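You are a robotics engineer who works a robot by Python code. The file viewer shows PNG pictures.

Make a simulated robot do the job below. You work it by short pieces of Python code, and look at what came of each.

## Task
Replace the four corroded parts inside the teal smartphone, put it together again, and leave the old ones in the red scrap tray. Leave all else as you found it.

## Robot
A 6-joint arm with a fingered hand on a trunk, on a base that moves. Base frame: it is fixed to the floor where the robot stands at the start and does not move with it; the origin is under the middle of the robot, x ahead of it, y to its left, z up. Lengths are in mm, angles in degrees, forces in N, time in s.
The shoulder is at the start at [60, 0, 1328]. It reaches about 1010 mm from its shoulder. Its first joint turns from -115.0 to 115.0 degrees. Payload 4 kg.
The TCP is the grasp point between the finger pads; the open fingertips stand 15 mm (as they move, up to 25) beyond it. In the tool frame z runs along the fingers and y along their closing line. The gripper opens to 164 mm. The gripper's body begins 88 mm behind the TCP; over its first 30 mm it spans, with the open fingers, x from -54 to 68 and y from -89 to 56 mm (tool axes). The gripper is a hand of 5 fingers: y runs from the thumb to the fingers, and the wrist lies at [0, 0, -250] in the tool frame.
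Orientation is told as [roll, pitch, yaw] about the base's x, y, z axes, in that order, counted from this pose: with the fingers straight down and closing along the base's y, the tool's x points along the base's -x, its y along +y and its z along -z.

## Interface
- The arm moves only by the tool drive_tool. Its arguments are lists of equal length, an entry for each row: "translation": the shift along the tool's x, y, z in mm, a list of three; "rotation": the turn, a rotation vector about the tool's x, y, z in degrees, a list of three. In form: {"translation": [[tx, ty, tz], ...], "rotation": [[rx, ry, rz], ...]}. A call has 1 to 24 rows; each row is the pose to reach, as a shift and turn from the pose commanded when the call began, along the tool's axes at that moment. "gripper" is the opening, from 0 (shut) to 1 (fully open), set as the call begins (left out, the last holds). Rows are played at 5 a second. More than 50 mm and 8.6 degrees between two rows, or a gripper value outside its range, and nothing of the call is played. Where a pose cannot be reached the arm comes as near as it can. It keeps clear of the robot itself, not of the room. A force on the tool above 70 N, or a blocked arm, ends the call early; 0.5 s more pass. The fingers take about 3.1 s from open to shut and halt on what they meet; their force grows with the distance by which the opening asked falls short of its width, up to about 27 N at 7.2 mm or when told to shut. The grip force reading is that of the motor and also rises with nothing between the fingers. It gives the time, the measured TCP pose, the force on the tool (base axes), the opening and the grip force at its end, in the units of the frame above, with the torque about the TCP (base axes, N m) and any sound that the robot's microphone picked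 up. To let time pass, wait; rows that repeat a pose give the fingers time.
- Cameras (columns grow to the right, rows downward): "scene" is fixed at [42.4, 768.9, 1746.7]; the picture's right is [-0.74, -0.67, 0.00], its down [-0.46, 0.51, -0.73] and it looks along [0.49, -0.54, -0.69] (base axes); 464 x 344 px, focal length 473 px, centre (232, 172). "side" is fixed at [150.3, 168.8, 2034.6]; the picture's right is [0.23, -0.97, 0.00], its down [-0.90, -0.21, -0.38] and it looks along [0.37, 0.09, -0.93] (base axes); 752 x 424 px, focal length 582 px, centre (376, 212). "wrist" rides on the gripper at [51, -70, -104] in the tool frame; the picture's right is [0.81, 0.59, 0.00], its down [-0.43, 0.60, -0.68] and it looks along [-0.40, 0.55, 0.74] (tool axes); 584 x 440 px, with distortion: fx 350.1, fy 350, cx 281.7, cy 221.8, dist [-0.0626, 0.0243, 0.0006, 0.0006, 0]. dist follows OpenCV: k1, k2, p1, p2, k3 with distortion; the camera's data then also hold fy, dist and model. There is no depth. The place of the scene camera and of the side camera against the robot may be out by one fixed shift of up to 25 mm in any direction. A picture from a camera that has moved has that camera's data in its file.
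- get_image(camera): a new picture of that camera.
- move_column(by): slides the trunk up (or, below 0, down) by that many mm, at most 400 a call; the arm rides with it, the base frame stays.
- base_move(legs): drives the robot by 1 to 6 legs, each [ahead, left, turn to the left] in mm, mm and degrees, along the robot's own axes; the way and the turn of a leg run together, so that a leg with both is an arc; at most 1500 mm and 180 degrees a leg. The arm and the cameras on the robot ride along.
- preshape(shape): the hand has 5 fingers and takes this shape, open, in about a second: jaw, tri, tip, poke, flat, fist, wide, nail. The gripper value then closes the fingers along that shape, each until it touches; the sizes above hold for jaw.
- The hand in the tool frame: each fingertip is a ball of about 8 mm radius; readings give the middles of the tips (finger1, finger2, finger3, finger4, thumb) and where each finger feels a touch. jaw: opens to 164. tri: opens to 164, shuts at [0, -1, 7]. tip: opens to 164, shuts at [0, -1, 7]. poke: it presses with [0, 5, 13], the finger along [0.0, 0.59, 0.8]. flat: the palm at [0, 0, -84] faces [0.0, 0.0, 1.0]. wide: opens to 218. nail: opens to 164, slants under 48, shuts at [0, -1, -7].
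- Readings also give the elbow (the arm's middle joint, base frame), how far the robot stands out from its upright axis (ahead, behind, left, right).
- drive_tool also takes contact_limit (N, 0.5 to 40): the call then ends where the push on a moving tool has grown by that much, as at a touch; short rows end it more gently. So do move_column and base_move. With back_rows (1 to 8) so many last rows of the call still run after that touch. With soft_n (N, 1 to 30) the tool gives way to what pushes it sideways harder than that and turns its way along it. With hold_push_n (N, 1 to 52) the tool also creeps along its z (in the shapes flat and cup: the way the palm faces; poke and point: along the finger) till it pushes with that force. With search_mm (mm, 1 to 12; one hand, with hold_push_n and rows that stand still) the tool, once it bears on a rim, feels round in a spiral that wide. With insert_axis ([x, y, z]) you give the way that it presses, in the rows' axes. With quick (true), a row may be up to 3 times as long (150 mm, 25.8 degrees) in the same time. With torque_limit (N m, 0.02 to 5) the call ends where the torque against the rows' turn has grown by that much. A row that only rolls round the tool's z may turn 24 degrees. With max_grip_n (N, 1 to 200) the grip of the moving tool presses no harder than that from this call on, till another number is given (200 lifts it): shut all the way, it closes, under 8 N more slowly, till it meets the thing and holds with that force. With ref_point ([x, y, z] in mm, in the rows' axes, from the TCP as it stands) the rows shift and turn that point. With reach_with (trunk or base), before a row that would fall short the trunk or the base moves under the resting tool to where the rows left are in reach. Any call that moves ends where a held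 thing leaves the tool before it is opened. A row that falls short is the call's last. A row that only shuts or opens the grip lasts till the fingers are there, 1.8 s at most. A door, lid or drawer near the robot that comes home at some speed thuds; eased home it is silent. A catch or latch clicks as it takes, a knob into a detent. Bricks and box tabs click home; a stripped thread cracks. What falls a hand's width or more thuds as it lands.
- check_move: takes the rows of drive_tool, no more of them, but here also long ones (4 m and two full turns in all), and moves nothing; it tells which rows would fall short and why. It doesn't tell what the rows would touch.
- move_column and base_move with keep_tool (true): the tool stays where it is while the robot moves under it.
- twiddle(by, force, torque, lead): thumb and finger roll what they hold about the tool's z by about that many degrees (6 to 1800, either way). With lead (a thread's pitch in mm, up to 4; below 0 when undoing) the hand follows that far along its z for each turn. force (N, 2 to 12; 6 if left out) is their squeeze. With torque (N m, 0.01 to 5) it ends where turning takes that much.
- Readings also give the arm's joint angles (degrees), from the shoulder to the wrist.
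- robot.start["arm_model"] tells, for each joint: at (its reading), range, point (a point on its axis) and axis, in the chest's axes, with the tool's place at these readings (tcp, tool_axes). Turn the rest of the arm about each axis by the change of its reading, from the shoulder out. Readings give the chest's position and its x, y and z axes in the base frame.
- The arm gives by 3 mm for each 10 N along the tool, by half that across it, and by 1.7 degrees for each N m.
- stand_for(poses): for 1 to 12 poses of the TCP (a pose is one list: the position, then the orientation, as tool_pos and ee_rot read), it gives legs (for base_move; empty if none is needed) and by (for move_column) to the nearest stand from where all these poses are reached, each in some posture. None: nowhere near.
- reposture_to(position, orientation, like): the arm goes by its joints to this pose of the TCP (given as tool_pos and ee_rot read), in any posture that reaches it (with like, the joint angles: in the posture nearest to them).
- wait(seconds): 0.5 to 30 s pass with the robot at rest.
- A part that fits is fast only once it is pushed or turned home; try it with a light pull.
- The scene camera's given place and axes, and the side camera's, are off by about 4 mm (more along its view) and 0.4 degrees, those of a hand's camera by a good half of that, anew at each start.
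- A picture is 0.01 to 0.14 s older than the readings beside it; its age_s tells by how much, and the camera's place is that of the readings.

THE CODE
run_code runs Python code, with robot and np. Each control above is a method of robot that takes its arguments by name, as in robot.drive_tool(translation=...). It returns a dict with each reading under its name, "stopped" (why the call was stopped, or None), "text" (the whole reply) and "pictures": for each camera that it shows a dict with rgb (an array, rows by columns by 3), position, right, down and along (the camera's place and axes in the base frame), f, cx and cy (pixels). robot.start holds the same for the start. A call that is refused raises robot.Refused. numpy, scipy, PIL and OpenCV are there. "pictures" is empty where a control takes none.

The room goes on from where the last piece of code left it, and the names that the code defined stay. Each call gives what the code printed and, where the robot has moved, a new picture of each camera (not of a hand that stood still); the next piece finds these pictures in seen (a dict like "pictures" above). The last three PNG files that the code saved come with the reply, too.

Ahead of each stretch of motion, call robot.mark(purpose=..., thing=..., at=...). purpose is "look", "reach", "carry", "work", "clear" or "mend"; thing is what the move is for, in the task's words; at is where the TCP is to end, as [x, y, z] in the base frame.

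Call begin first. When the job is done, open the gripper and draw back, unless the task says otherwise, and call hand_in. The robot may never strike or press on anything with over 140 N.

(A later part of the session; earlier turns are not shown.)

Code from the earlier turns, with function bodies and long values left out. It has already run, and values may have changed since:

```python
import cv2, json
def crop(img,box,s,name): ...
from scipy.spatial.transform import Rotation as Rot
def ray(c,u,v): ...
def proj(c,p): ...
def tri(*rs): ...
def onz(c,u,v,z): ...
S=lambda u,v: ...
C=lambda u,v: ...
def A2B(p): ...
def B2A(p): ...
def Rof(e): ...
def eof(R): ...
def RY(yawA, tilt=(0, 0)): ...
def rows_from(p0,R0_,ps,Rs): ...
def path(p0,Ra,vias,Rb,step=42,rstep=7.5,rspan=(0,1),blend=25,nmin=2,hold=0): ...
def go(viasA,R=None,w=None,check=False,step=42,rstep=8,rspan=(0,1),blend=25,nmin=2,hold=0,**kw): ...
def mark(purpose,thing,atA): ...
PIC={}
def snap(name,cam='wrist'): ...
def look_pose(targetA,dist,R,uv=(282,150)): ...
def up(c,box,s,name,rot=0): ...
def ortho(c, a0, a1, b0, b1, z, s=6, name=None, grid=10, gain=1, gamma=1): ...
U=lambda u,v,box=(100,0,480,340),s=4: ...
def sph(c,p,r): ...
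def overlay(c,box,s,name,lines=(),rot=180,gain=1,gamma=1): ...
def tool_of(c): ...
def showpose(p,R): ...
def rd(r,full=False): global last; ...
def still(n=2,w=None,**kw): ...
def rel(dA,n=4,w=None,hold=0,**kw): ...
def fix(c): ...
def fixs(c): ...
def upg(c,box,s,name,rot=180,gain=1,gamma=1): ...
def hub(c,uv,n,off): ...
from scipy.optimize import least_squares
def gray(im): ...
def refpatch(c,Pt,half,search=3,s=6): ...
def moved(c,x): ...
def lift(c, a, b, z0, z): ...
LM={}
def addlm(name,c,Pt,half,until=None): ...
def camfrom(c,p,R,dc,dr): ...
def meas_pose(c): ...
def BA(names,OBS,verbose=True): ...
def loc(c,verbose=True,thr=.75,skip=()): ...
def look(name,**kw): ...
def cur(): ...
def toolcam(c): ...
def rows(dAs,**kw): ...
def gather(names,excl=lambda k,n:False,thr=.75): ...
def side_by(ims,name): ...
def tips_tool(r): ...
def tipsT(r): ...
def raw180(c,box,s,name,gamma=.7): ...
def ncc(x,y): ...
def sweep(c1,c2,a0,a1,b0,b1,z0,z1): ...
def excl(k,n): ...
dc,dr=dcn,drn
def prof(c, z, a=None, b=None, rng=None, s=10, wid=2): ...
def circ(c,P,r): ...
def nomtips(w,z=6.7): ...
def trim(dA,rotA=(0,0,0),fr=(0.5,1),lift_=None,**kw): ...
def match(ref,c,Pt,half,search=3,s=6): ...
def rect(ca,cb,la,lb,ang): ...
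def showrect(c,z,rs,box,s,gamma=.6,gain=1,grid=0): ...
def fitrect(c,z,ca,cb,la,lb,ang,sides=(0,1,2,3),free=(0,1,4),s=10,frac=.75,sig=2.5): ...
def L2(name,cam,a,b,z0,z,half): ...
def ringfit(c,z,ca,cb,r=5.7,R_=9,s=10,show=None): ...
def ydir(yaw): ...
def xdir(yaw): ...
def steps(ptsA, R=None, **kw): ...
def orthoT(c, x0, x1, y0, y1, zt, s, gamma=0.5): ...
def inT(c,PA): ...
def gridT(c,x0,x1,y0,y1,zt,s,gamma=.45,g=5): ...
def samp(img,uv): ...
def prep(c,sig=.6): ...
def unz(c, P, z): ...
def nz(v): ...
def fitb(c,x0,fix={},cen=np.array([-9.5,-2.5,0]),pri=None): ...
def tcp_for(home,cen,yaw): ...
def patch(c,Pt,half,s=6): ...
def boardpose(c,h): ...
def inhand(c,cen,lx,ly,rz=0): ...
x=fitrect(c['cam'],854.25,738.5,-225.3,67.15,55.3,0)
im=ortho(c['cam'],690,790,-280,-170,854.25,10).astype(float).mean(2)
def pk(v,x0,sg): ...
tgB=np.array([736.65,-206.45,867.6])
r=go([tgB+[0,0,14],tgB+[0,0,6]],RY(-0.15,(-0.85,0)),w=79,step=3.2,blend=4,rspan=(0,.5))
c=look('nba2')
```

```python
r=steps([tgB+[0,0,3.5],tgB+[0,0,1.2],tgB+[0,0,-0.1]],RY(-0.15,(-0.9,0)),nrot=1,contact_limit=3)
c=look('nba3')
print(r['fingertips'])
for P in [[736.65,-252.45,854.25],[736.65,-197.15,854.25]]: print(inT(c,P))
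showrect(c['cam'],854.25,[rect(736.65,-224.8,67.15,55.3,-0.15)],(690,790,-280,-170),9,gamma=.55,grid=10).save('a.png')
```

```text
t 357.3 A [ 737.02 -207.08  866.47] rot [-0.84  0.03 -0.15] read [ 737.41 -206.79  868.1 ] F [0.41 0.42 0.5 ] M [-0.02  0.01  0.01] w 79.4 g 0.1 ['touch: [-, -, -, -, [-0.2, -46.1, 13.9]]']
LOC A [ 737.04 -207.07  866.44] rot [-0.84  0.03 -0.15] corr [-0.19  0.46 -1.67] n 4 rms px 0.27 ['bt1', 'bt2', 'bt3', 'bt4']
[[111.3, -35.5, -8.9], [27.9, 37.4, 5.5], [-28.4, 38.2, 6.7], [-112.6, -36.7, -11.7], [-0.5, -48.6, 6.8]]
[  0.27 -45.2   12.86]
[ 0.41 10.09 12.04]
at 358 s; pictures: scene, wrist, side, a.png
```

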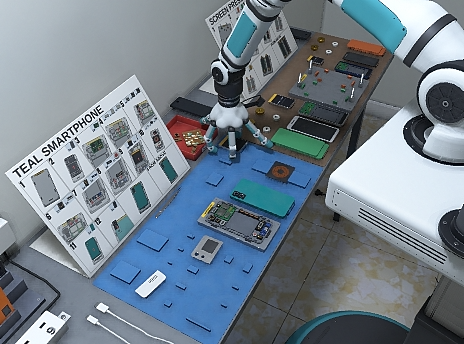

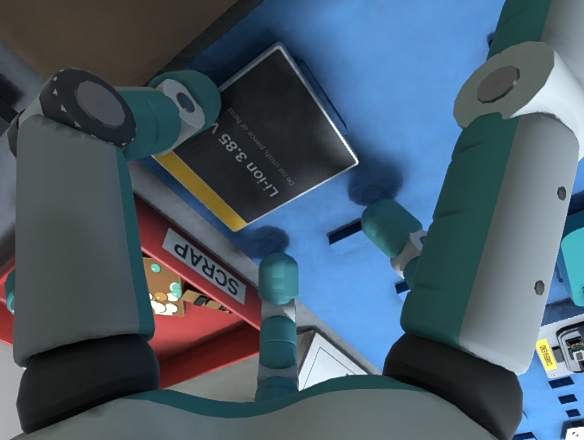

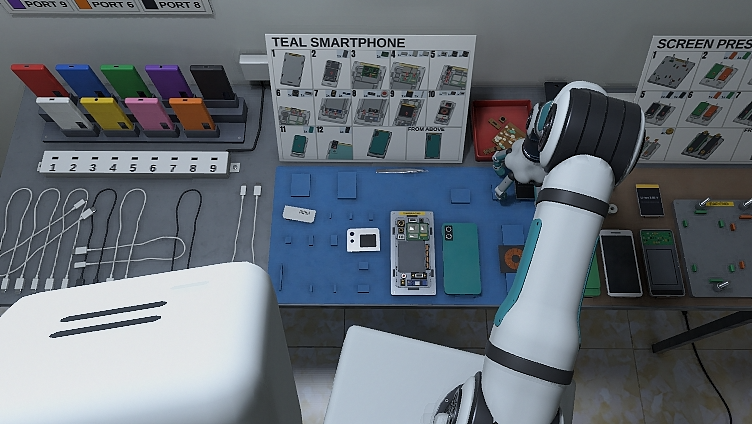

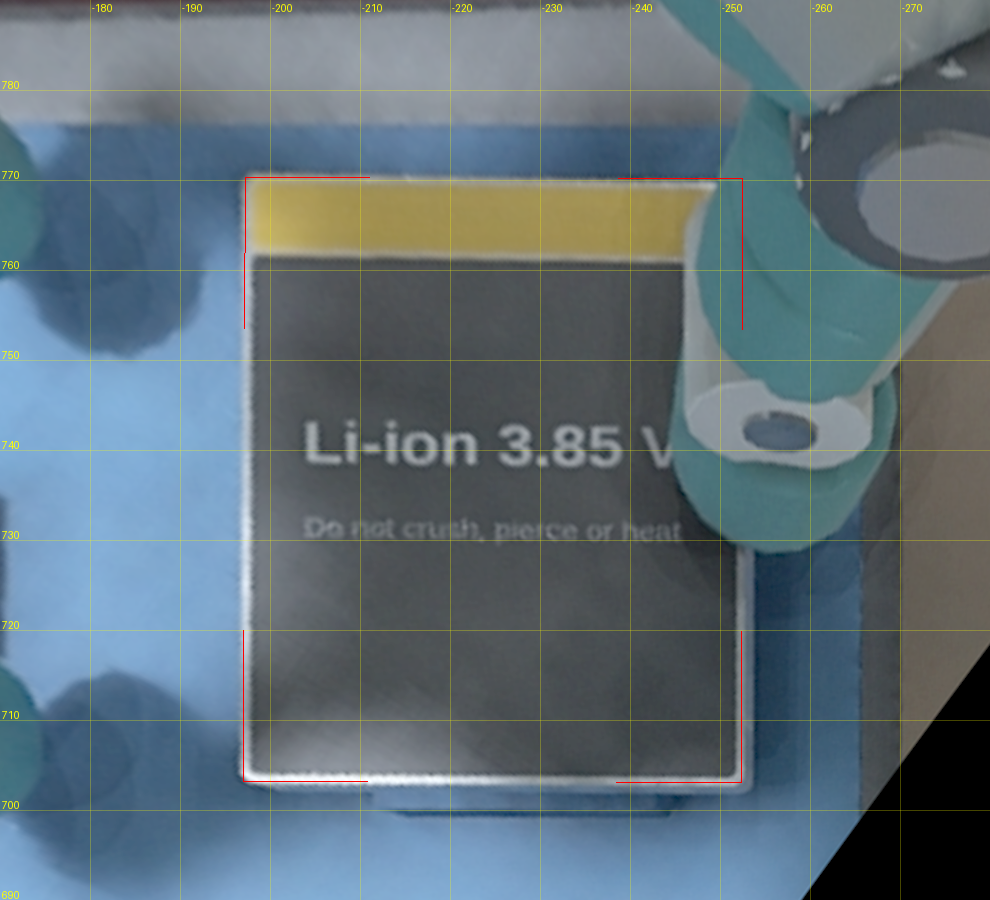

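```python
r=rows([[-0.2,0,0.9]])
c=look('nba4')
for P in [[736.65,-252.45,854.25],[736.65,-197.15,854.25]]: print(inT(c,P))
r=still(2,w=67,max_grip_n=1)
print(r['fingertips'])
c=look('nba5')
showrect(c['cam'],854.25,[rect(736.65,-224.8,67.15,55.3,-0.15)],(690,790,-280,-170),9,gamma=.55,grid=10).save('a.png')
```

```text
t 358.0 A [ 736.81 -206.72  868.68] rot [-0.87 -0.04 -0.13] read [ 737.03 -207.93  869.4 ] F [ 0.05  0.19 -0.2 ] M [-0.   -0.01  0.01] w 78.3 g 0.0 []
LOC A [ 736.81 -206.72  868.68] rot [-0.87 -0.04 -0.14] corr [ 0.1   0.87 -0.4 ] n 4 rms px 0.09 ['bt1', 'bt2', 'bt3', 'bt4']
[  0.06 -45.51  15.12]
[ 0.19  9.79 14.28]
t 359.3 A [ 736.75 -209.05  868.32] rot [-0.87 -0.02 -0.13] read [ 736.91 -208.01  869.3 ] F [-1.15 -0.96  0.4 ] M [ 0.    0.   -0.01] w 67.3 g 0.2 ['mean force: [0.13, -0.28, 0.19]', 'touch: [-, -, -, -, [-0.2, -43.0, 14.8]]']
[[108.9, -35.2, -8.0], [24.1, 33.6, 5.9], [-24.5, 34.3, 6.1], [-112.4, -35.6, -10.0], [-0.4, -42.1, 7.4]]
LOC A [ 736.75 -209.05  868.32] rot [-0.87 -0.02 -0.13] corr [ 0.2 -1.4 -0.6] n 3 rms px 0.06 ['bt1', 'bt3', 'bt4']
at 359 s; pictures: scene, wrist, side, a.png
```

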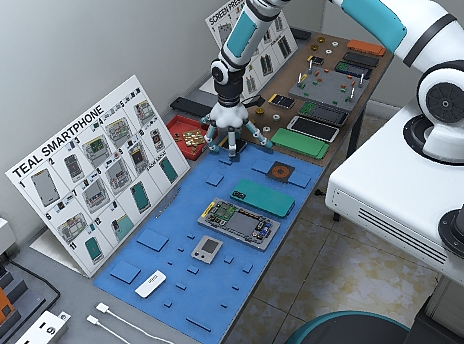

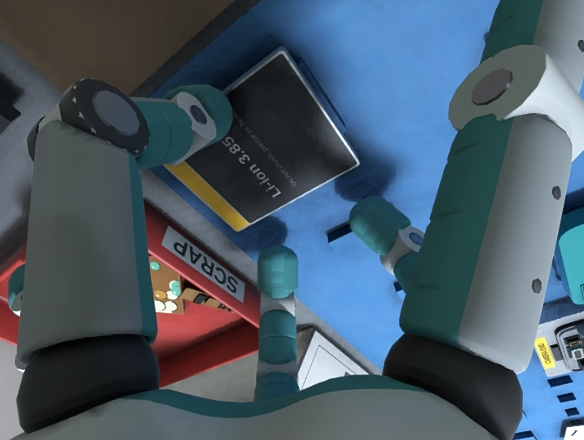

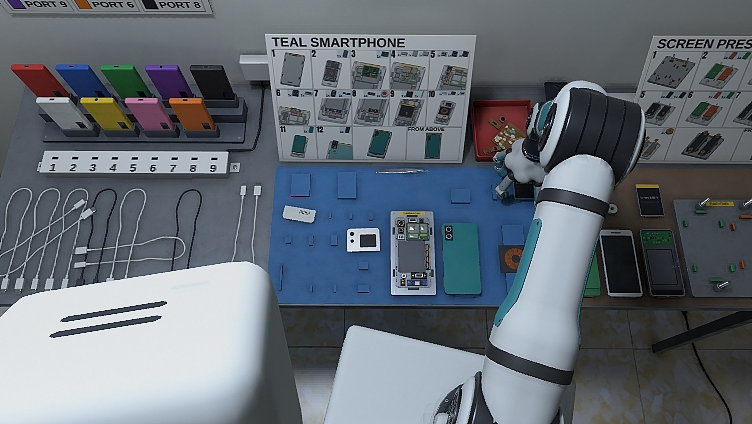

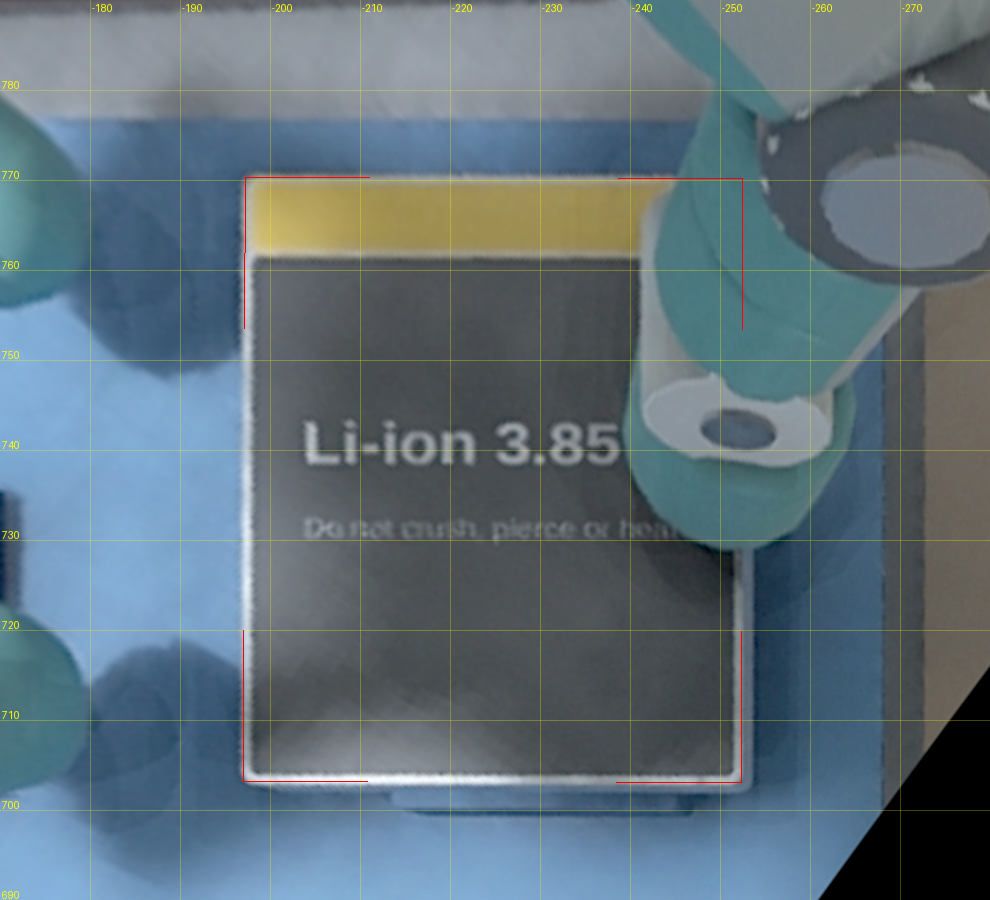

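```python
mark('reach','new battery',[735.7,-216.6,868.5])
r=trim([-1.1,-10,0.15],(0.85,0,0),fr=(0.4,0.8,1),w=56)
c=look('nba6')
for P in [[736.65,-252.45,854.3],[736.65,-197.15,854.3]]: print(inT(c,P))
print(r['fingertips'])
showrect(c['cam'],854.25,[rect(736.65,-224.8,67.15,55.3,-0.15)],(690,790,-280,-170),9,gamma=.55,grid=10).save('a.png')
```

```text
t 360.4 A [ 735.71 -218.98  867.79] rot [ 0.08 -0.34 -0.11] read [ 736.28 -217.21  867.8 ] F [-0.3  -0.85  0.  ] M [ 0.01 -0.02 -0.01] w 59.5 g 1.3 []
LOC A [ 735.71 -218.97  867.79] rot [ 0.08 -0.34 -0.11] corr [-0.49 -1.82 -0.47] n 4 rms px 0.10 ['bt1', 'bt2', 'bt3', 'bt4']
[ -0.93 -33.49  13.45]
[-0.82 21.81 13.52]
[[110.2, -36.9, -7.7], [21.1, 29.4, 6.4], [-22.3, 30.4, 5.4], [-110.7, -35.8, -9.1], [0.1, -37.8, 6.0]]
at 360 s; pictures: scene, wrist, side, a.png
```

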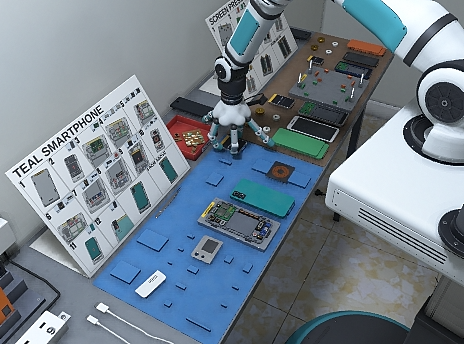

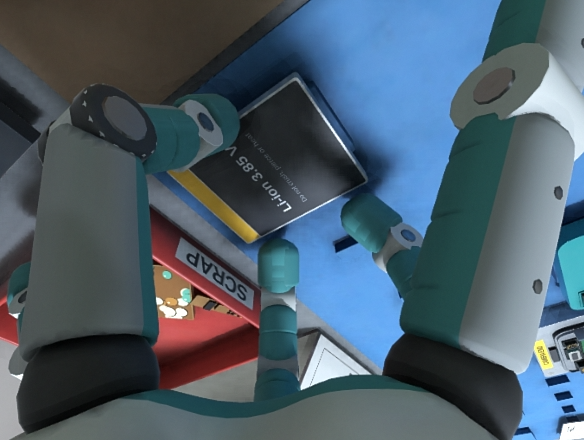

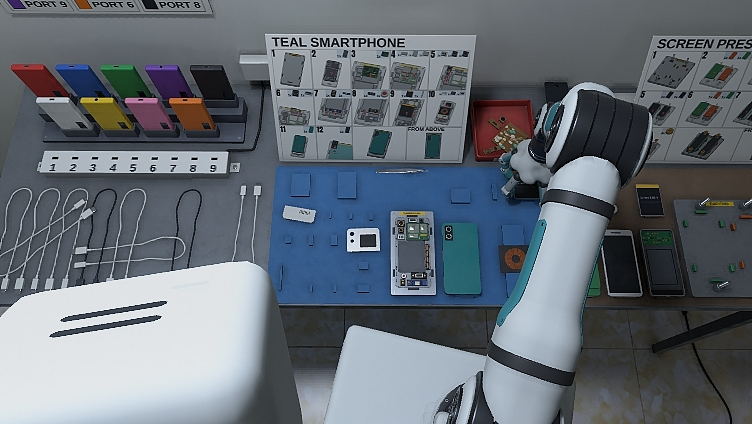

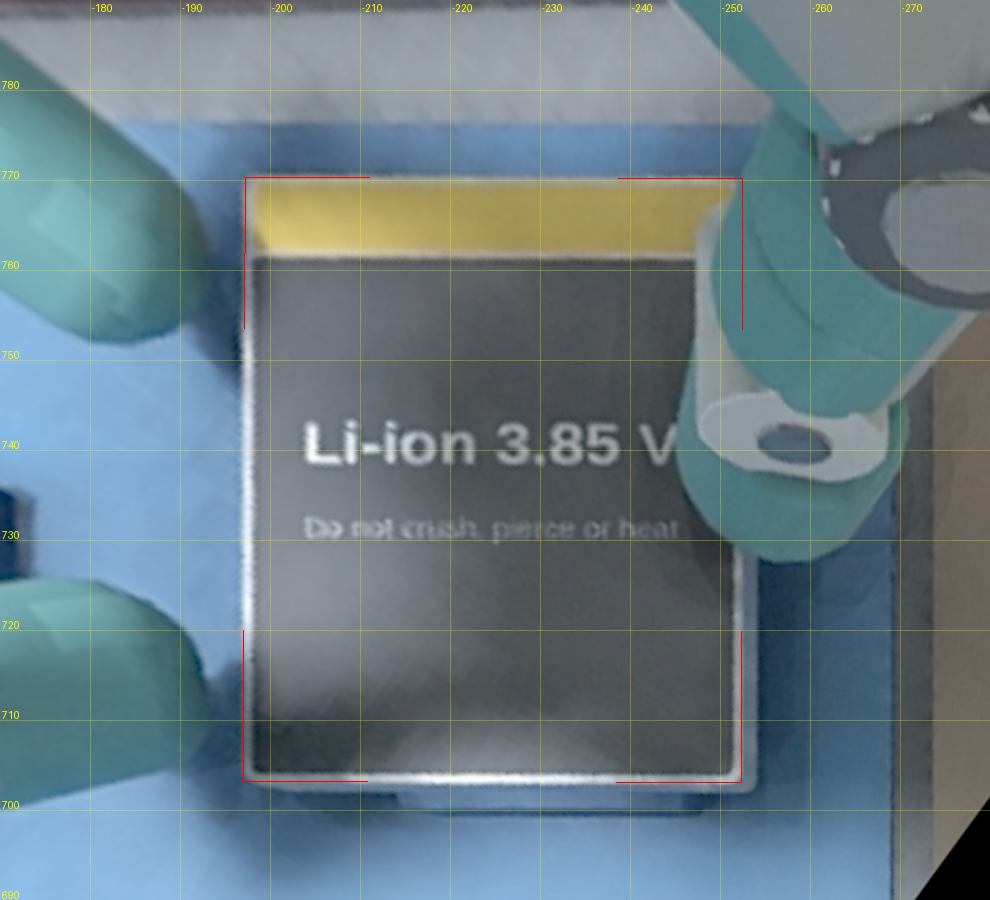

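```python
r=trim([0,0,0.5],(0,0.3,0),fr=(1,1,1),w=39,max_grip_n=1.5)
c=look('nba7')
for P in [[736.65,-252.45,854.3],[736.65,-197.15,854.3]]: print(inT(c,P))
print(r['fingertips'])
showrect(c['cam'],854.25,[rect(736.65,-224.8,67.15,55.3,-0.15)],(690,790,-280,-170),9,gamma=.55,grid=10).save('a.png')
```

```text
t 361.5 A [ 735.79 -219.48  868.39] rot [-0.24  0.18 -0.1 ] read [ 736.45 -217.35  868.3 ] F [-0.1   0.44  1.1 ] M [ 0.01 -0.01 -0.02] w 47.2 g 1.3 ['mean force: [-0.34, -0.33, 0.71]', 'touch: [-, [20.8, 21.7, 15.2], [-20.8, 21.9, 16.5], -, [0.2, -32.9, 15.1]]']
LOC A [ 735.78 -219.48  868.39] rot [-0.24  0.18 -0.1 ] corr [-0.76 -2.51 -0.54] n 3 rms px 0.12 ['bt1', 'bt3', 'bt4']
[ -0.97 -32.91  14.23]
[-0.88 22.39 14.  ]
[[109.1, -36.3, -7.9], [17.8, 25.7, 7.1], [-18.1, 26.4, 6.6], [-108.5, -35.3, -7.4], [0.0, -31.8, 7.2]]
at 362 s; pictures: scene, wrist, side, a.png
```

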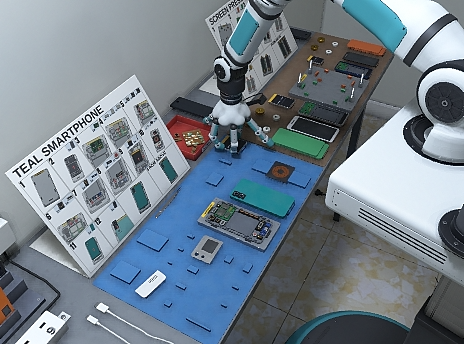

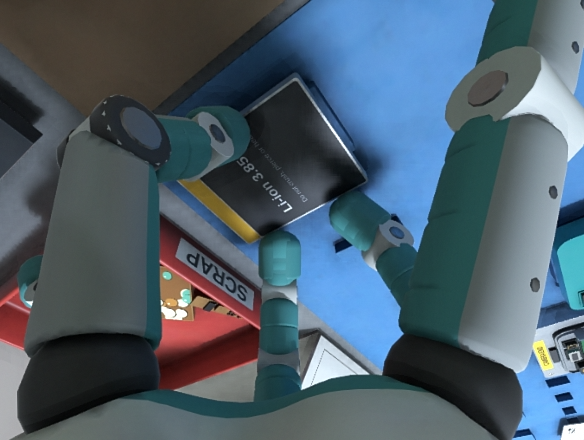

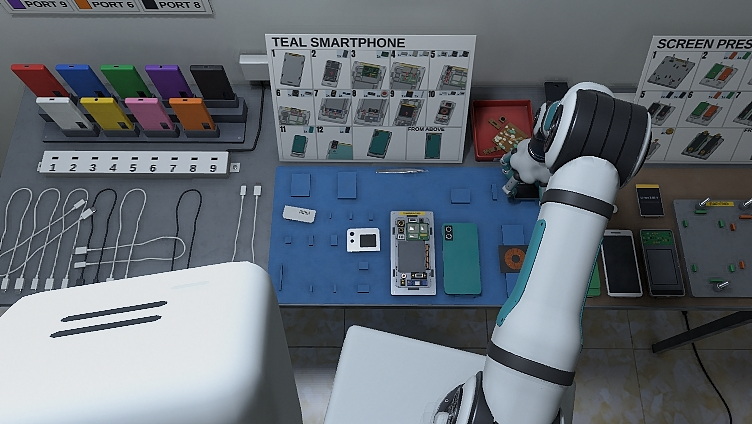

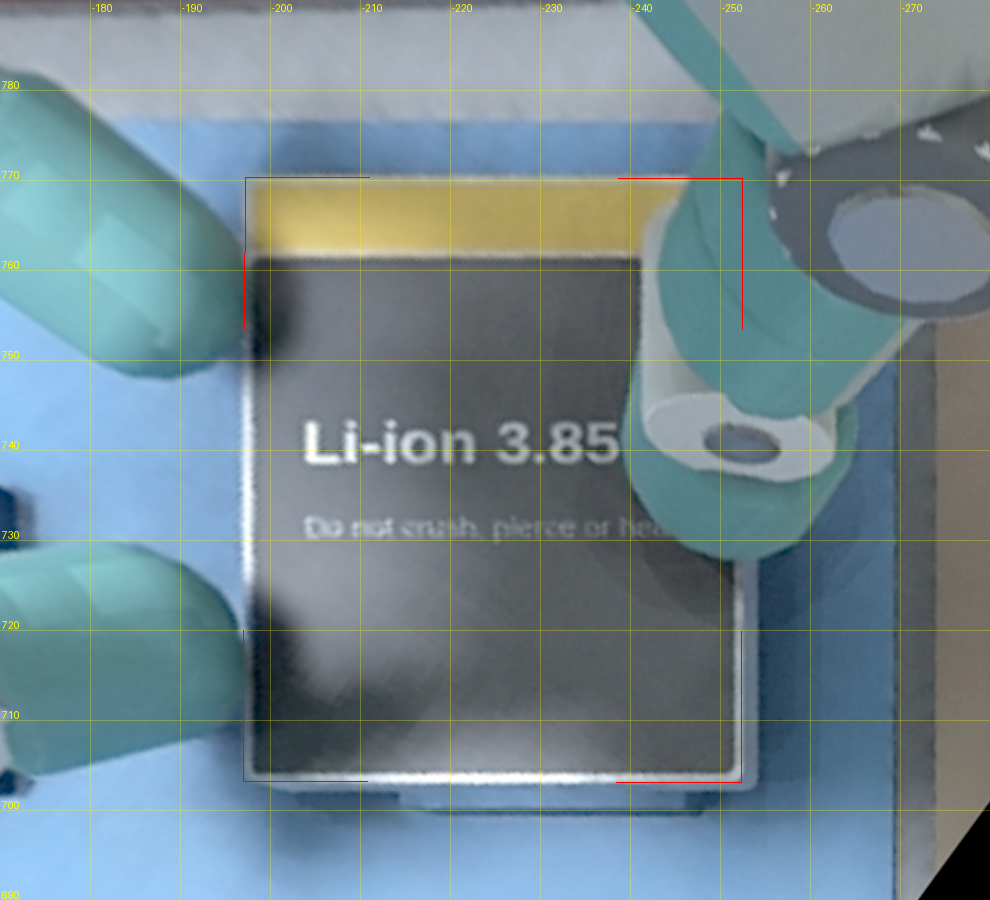

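```python
cb7=PIC['nba7']
# in-hand reference: battery features in the tool frame
BL={k:LM.pop(k) for k in ['bt1','bt2','bt3','bt4']}
def inhand_fit(c,Ls,cref,cenA,zfix=True,thr=.7):
    # pose of a held part: returns shift (tool frame) and turn against the reference grip picture
    cam=camfrom(c,cref['p'],cref['R'],dc,dr); ob=[]
    for n,L in Ls.items():
        m=match(L['ref'],cam,L['P'],L['half'],search=4)
        if m and m[0]>thr: ob.append((n,m[1]))
    cenA=np.array(cenA,float)
    def res(x):
        R=Rot.from_rotvec(np.radians(x[3:])).as_matrix()
        return np.concatenate([x/[5,5,.5,1.,1.,5]]+[(proj(cam,A2B((np.array(Ls[n]['P'])-cenA)@R.T+cenA+x[:3]))[0]-uv)/.15 for n,uv in ob])
    s=least_squares(res,np.zeros(6)); x=s.x
    Rt=cref['R'].T@np.stack([A2B([1,0,0]),A2B([0,1,0]),[0,0,1]],1)@Rot.from_rotvec(np.radians(x[3:])).as_matrix()
    cen=inT(cref,cenA+x[:3])
    Rw=np.stack([B2A(v) for v in (c['R']@Rt).T],1); Pw=B2A(c['p']+c['R']@cen)
    print('inhand x',np.round(x,2),len(ob),'rms %.2f'%(np.sqrt(np.mean(res(x)[6:]**2))*.15),'cenT',np.round(cen,2),'world',np.round(Pw,2),'rot',np.round(Rot.from_matrix(Rw).as_rotvec(degrees=True),2))
    return cen,Pw,Rw
mark('carry','new battery',[736,-217,886])
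r=rows([[0,0,1.5],[0,0,5],[0,0,11],[0,0,18]],max_grip_n=2)
c=look('nba8'); print(r['fingertips'])
o=inhand_fit(c,BL,cb7,[736.65,-224.8,854.25])
```

```text
t 363.0 A [ 736.54 -217.58  887.68] rot [-0.22  0.08 -0.09] read [ 737.01 -217.59  887.9 ] F [0.29 0.34 0.1 ] M [ 0.02 -0.    0.01] w 47.6 g 2.2 ['touch: [-, [20.3, 21.5, 15.3], [-21.1, 22.6, 16.0], -, [0.6, -32.8, 15.3]]']
LOC A [ 736.54 -217.58  887.68] rot [-0.22  0.08 -0.09] corr [0. 0. 0.] n 0 rms px -1.00 []
[[104.6, -33.6, -5.0], [18.2, 26.2, 6.1], [-18.1, 26.4, 6.6], [-104.6, -33.6, -4.6], [0.0, -31.8, 7.2]]
inhand x [ 0.02  0.09  0.    0.   -0.   -0.  ] 1 rms 0.00 cenT [-0.94 -5.16 14.16] world [ 737.45 -222.8   873.54] rot [ 0.03 -0.1   0.01]
at 363 s; pictures: scene, wrist, side
```

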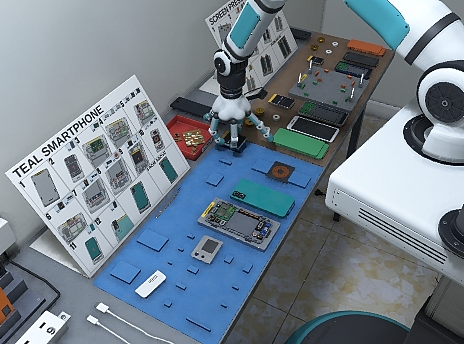

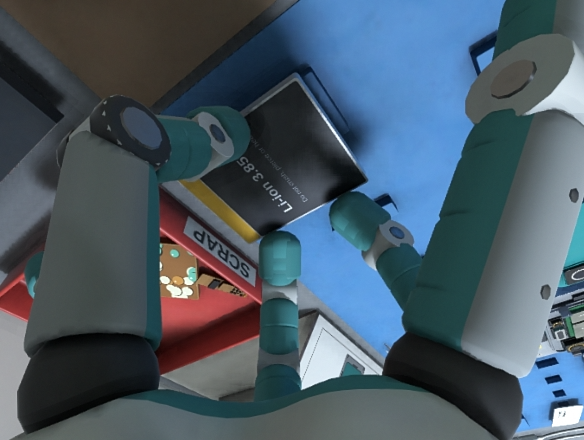

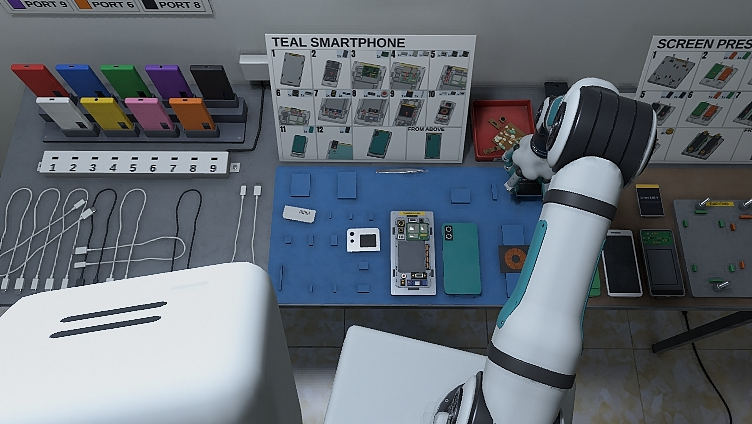

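```python
cenBt=np.array([-0.94,-5.16,14.15]); homeBt=rect(566.0,37.65,67.15,55.3,0)
tg=tcp_for([566.0,37.65],cenBt,0.05); print(tg)
mark('carry','new battery',[tg[0],tg[1],886])
r=go([[722,-196,897],[580,20,897],[tg[0],tg[1],892],[tg[0],tg[1],886]],RY(0.05,(-0.22,0.1)),step=22,blend=12,max_grip_n=4)
c=look('nba9'); print(r['fingertips'])
o=inhand_fit(c,BL,cb7,[736.65,-224.8,854.25],thr=.55)
showrect(c['cam'],o[1][2],[homeBt],(520,612,-8,80),11,gamma=.55,grid=10).save('a.png')
```

```text
[565.06  42.81]
t 367.3 A [564.97  43.24 886.81] rot [-0.05  0.31 -0.2 ] read [565.13  43.35 887.6 ] F [-0.12 -0.07 -1.2 ] M [ 0.02 -0.03  0.01] w 47.8 g 3.2 ['touch: [-, [20.1, 22.7, 14.6], [-20.0, 22.7, 15.5], -, [-1.4, -33.2, 15.8]]']
LOC A [564.97  43.25 886.8 ] rot [-0.05  0.31 -0.2 ] corr [-0.09  0.26 -0.55] n 8 rms px 0.11 ['scFL', 'clampN1', 's5b', 'scFL0', 'shB', 'shA', 'cam2', 'motor']
[[98.2, -31.8, 1.1], [18.2, 26.2, 6.1], [-17.0, 26.1, 5.9], [-100.0, -32.9, 0.2], [0.0, -31.8, 7.2]]
inhand x [ 0.15  0.07  0.3  -0.29  0.53 -0.16] 4 rms 0.06 cenT [-1.07 -5.19 13.86] world [565.94  38.04 872.94] rot [-0.1   0.66 -0.26]
at 367 s; pictures: scene, wrist, side, a.png
```

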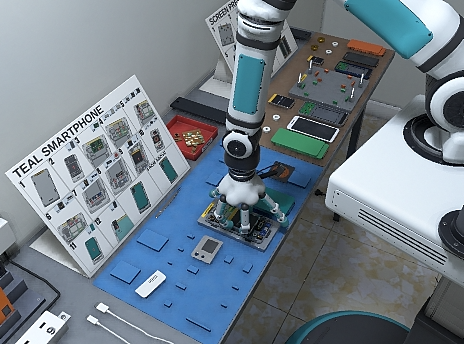

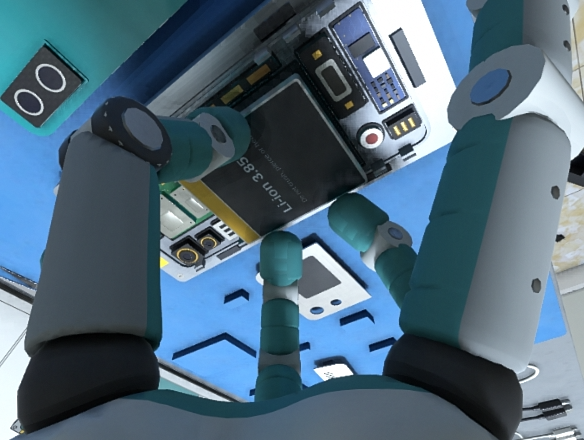

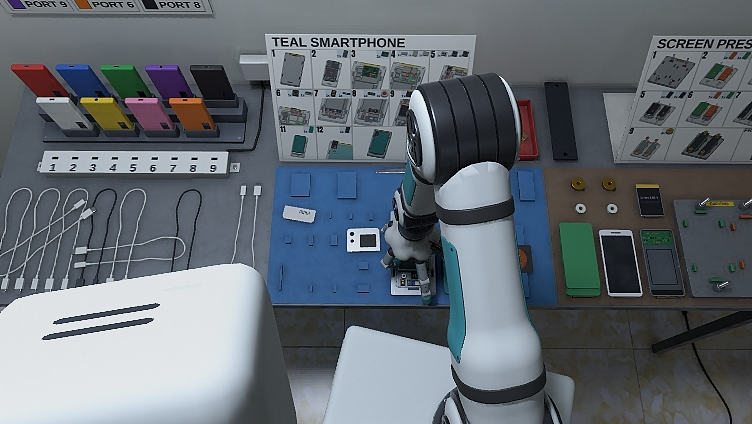

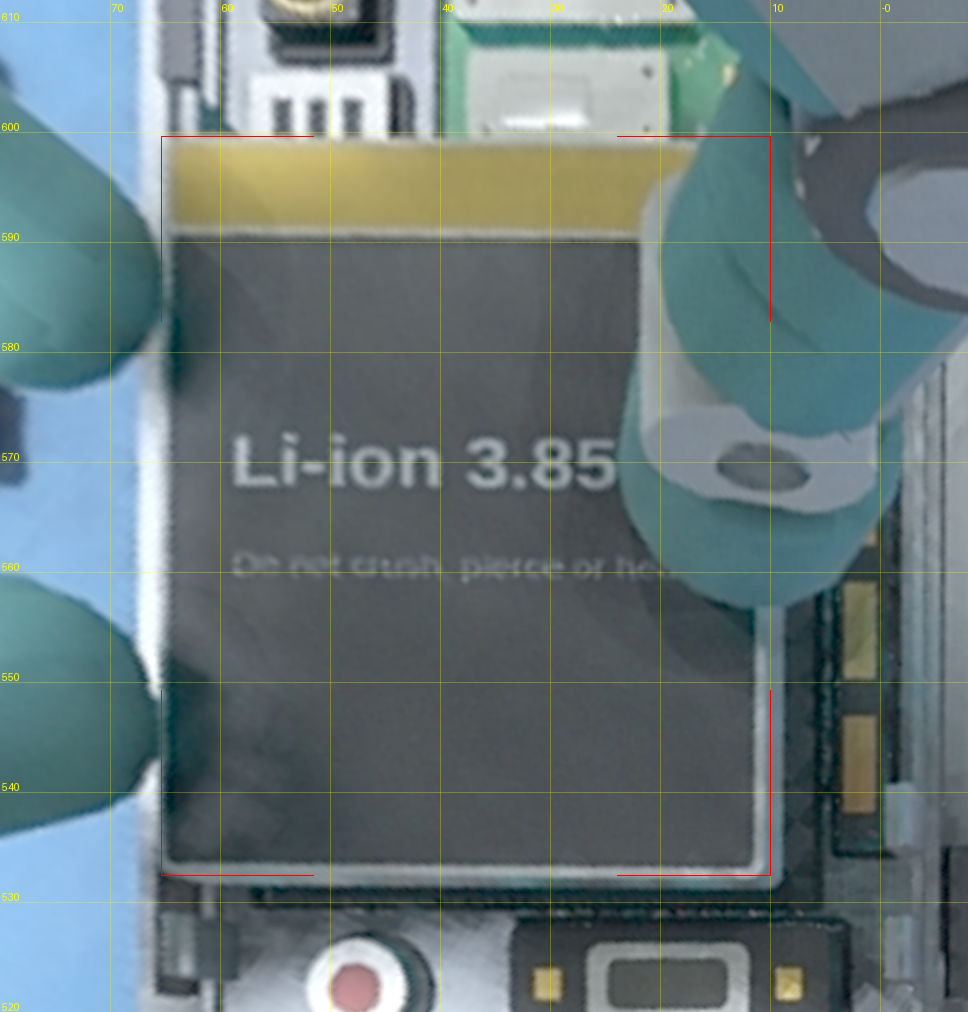

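```python
mark('carry','new battery',[565.0,42.8,878.5])
r=trim([0.05,-0.4,-6.0],(0,-0.45,0.25),fr=(0.5,0.85,1),contact_limit=2.5)
c=look('nba10'); print(r['fingertips'])
o=inhand_fit(c,BL,cb7,[736.65,-224.8,854.25],thr=.55)
showrect(c['cam'],o[1][2],[homeBt],(520,612,-8,80),11,gamma=.55,grid=10).save('a.png')
```

```text
t 368.4 A [564.65  42.65 880.12] rot [-0.02 -0.45  0.4 ] read [564.1   42.47 879.7 ] F [-0.07 -0.29 -0.6 ] M [ 0.03 -0.02 -0.03] w 47.8 g 3.9 ['touch: [-, [20.0, 22.6, 15.8], [-20.4, 23.4, 15.5], -, [-0.7, -33.0, 16.3]]']
LOC A [564.65  42.65 880.13] rot [-0.02 -0.45  0.4 ] corr [ 0.07 -0.11 -0.42] n 10 rms px 0.13 ['scFL', 'clampN1', 's5b', 'scFL0', 'sim', 'shB', 'shA', 'cam2', 'motor', 'shB2']
[[98.2, -31.8, 1.1], [18.0, 27.0, 6.1], [-17.0, 26.1, 5.9], [-100.0, -32.9, 0.2], [0.0, -31.8, 7.2]]
inhand x [ 0.4   0.31 -0.26 -0.28  0.07 -0.09] 4 rms 0.04 cenT [-1.33 -4.94 14.42] world [566.12  37.71 865.72] rot [-0.06 -0.56  0.41]
at 368 s; pictures: scene, wrist, side, a.png
```

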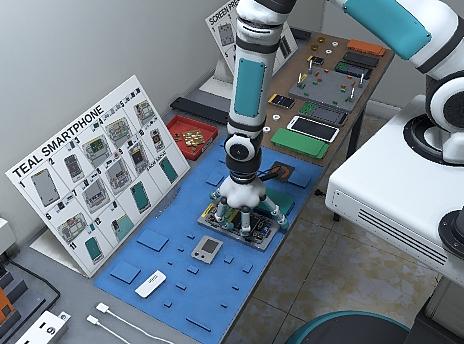

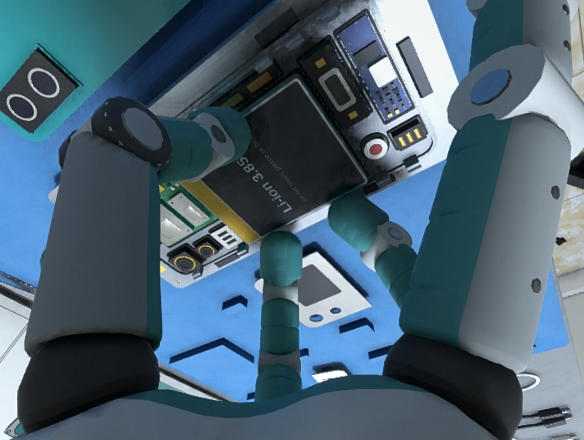

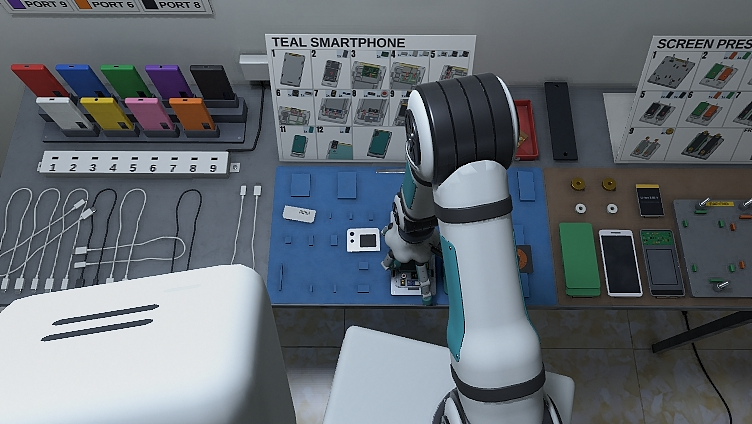

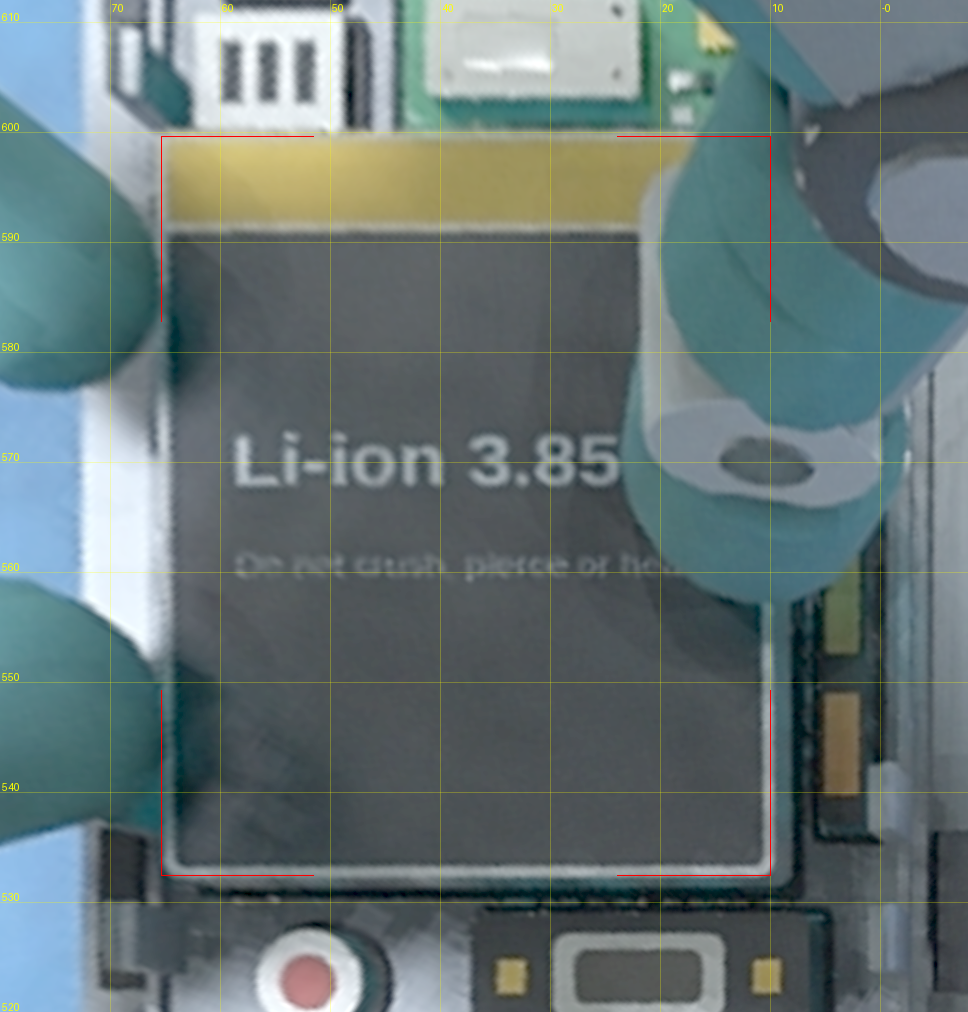

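```python
r=trim([0,0.05,-1.6],(0,0.2,-0.15),fr=(0.45,0.75,1),contact_limit=2.5)
c=look('nba11'); print(r['fingertips'])
o=inhand_fit(c,BL,cb7,[736.65,-224.8,854.25],thr=.55)
showrect(c['cam'],o[1][2],[homeBt],(520,612,-8,80),11,gamma=.55,grid=10).save('a.png')
```

```text
t 369.2 A [564.97  42.85 879.18] rot [-0.06 -0.33  0.42] read [564.59  43.69 879.  ] F [-0.84 -0.52 -0.1 ] M [-0.01 -0.02  0.02] w 47.8 g 3.8 ['touch: [-, [20.2, 23.0, 14.7], [-20.1, 22.7, 14.8], -, [-1.2, -33.7, 15.6]]']
LOC A [564.97  42.85 879.18] rot [-0.06 -0.33  0.41] corr [ 0.68 -0.87  0.36] n 10 rms px 0.14 ['scFL', 'clampN1', 's5b', 'scFL0', 'sim', 'shB', 'shA', 'cam2', 'motor', 'shB2']
[[98.2, -31.8, 1.1], [18.0, 27.0, 6.1], [-17.0, 26.1, 5.9], [-100.0, -32.9, 0.2], [0.0, -30.8, 6.8]]
inhand x [ 0.44  0.39 -0.31 -0.24  0.04 -0.1 ] 4 rms 0.03 cenT [-1.37 -4.87 14.47] world [566.46  37.98 864.72] rot [-0.05 -0.48  0.41]
at 369 s; pictures: scene, wrist, side, a.png
```

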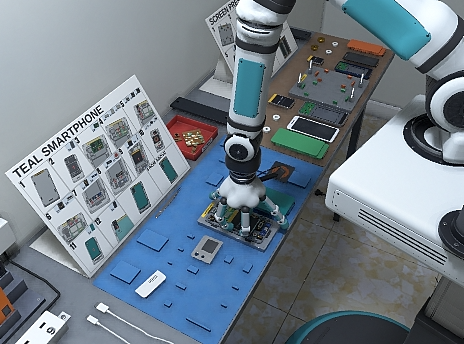

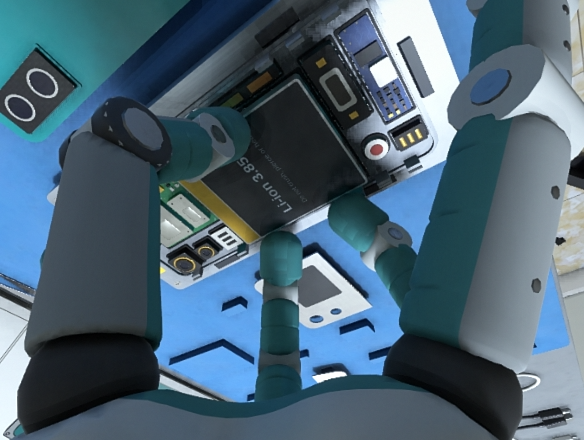

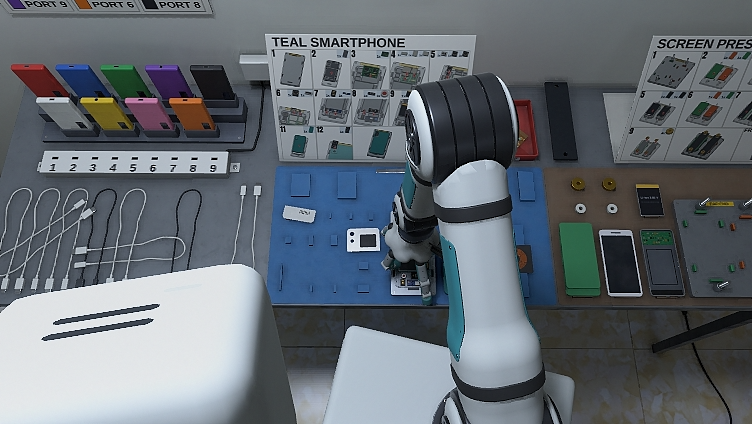

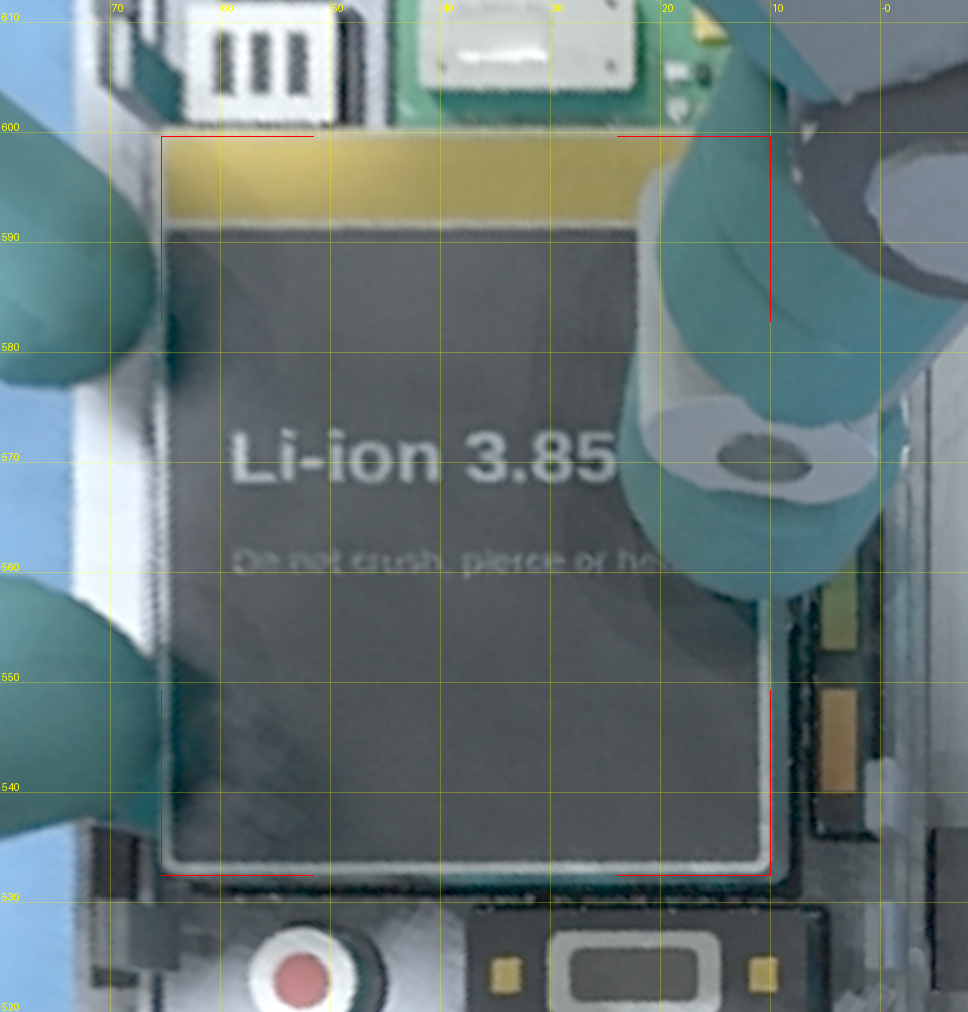

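```python
mark('clear','new battery',[564.9,42.8,883.5])
r=rows([[-0.15,-0.1,-0.1],[-0.15,-0.1,-0.1]],w=52.5)
r=rows([[0,0,2],[0,0,4.5]])
c=look('nba12')
def loose_fit(c,Ls,cenA,guess,thr=.55,search=4):
    # planar pose of a part lying flat: guess=(a,b,z,yaw)
    cenA=np.array(cenA,float); g=np.array(guess,float); cam=dict(c['cam'])
    Rz=Rot.from_euler('z',-g[3],degrees=True).as_matrix()
    cam['position']=Rz@(np.array(cam['position'])-A2B(g[:3]))+A2B(cenA)
    for k in('right','down','along'): cam[k]=Rz@np.array(cam[k])
    ob=[]
    for n,L in Ls.items():
        m=match(L['ref'],cam,L['P'],L['half'],search=search)
        if m and m[0]>thr: ob.append((n,m[1]))
    def res(x):
        R=Rot.from_euler('z',x[2],degrees=True).as_matrix()
        return np.concatenate([x/20]+[(proj(cam,A2B((np.array(Ls[n]['P'])-cenA)@R.T+cenA+[x[0],x[1],0]))[0]-uv)/.15 for n,uv in ob])
    x=least_squares(res,np.zeros(3)).x; d=Rz.T@[x[0],x[1],0]
    out=np.array([g[0]+d[0],g[1]+d[1],g[2],g[3]+x[2]]); print('loose',np.round(out,2),[n for n,_ in ob],'rms %.2f'%(np.sqrt(np.mean(res(x)[3:]**2))*.15)); return out
o=loose_fit(c,BL,[736.65,-224.8,854.25],[566,37.65,864.5,0]); print('(turn is relative to -0.15)')
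showrect(c['cam'],864.5,[homeBt],(520,612,-8,80),11,gamma=.55,grid=10).save('a.png')
```

```text
t 370.5 A [564.9   42.74 879.45] rot [-0.06 -0.33  0.41] read [564.47  43.61 879.2 ] F [ 0.1  -0.02 -0.2 ] M [-0.02 -0.01 -0.02] w 52.5 g 0.1 []
t 371.4 A [564.51  42.78 883.43] rot [-0.03 -0.34  0.39] read [564.6   42.86 883.  ] F [ 0.26  0.66 -0.2 ] M [-0.01  0.04  0.02] w 52.5 g 0.1 []
LOC A [564.51  42.78 883.43] rot [-0.03 -0.34  0.39] corr [ 0.01 -0.67 -0.11] n 12 rms px 0.12 ['scFL', 'clampN1', 's5b', 'scFL0', 'sim', 'shB', 'shA', 'shA2', 'cam2', 'gold', 'motor', 'shB2']
loose [566.35  37.54 864.5    0.5 ] ['bt1', 'bt2', 'bt3', 'bt4'] rms 0.15
(turn is relative to -0.15)
at 371 s; pictures: scene, wrist, side, a.png
```

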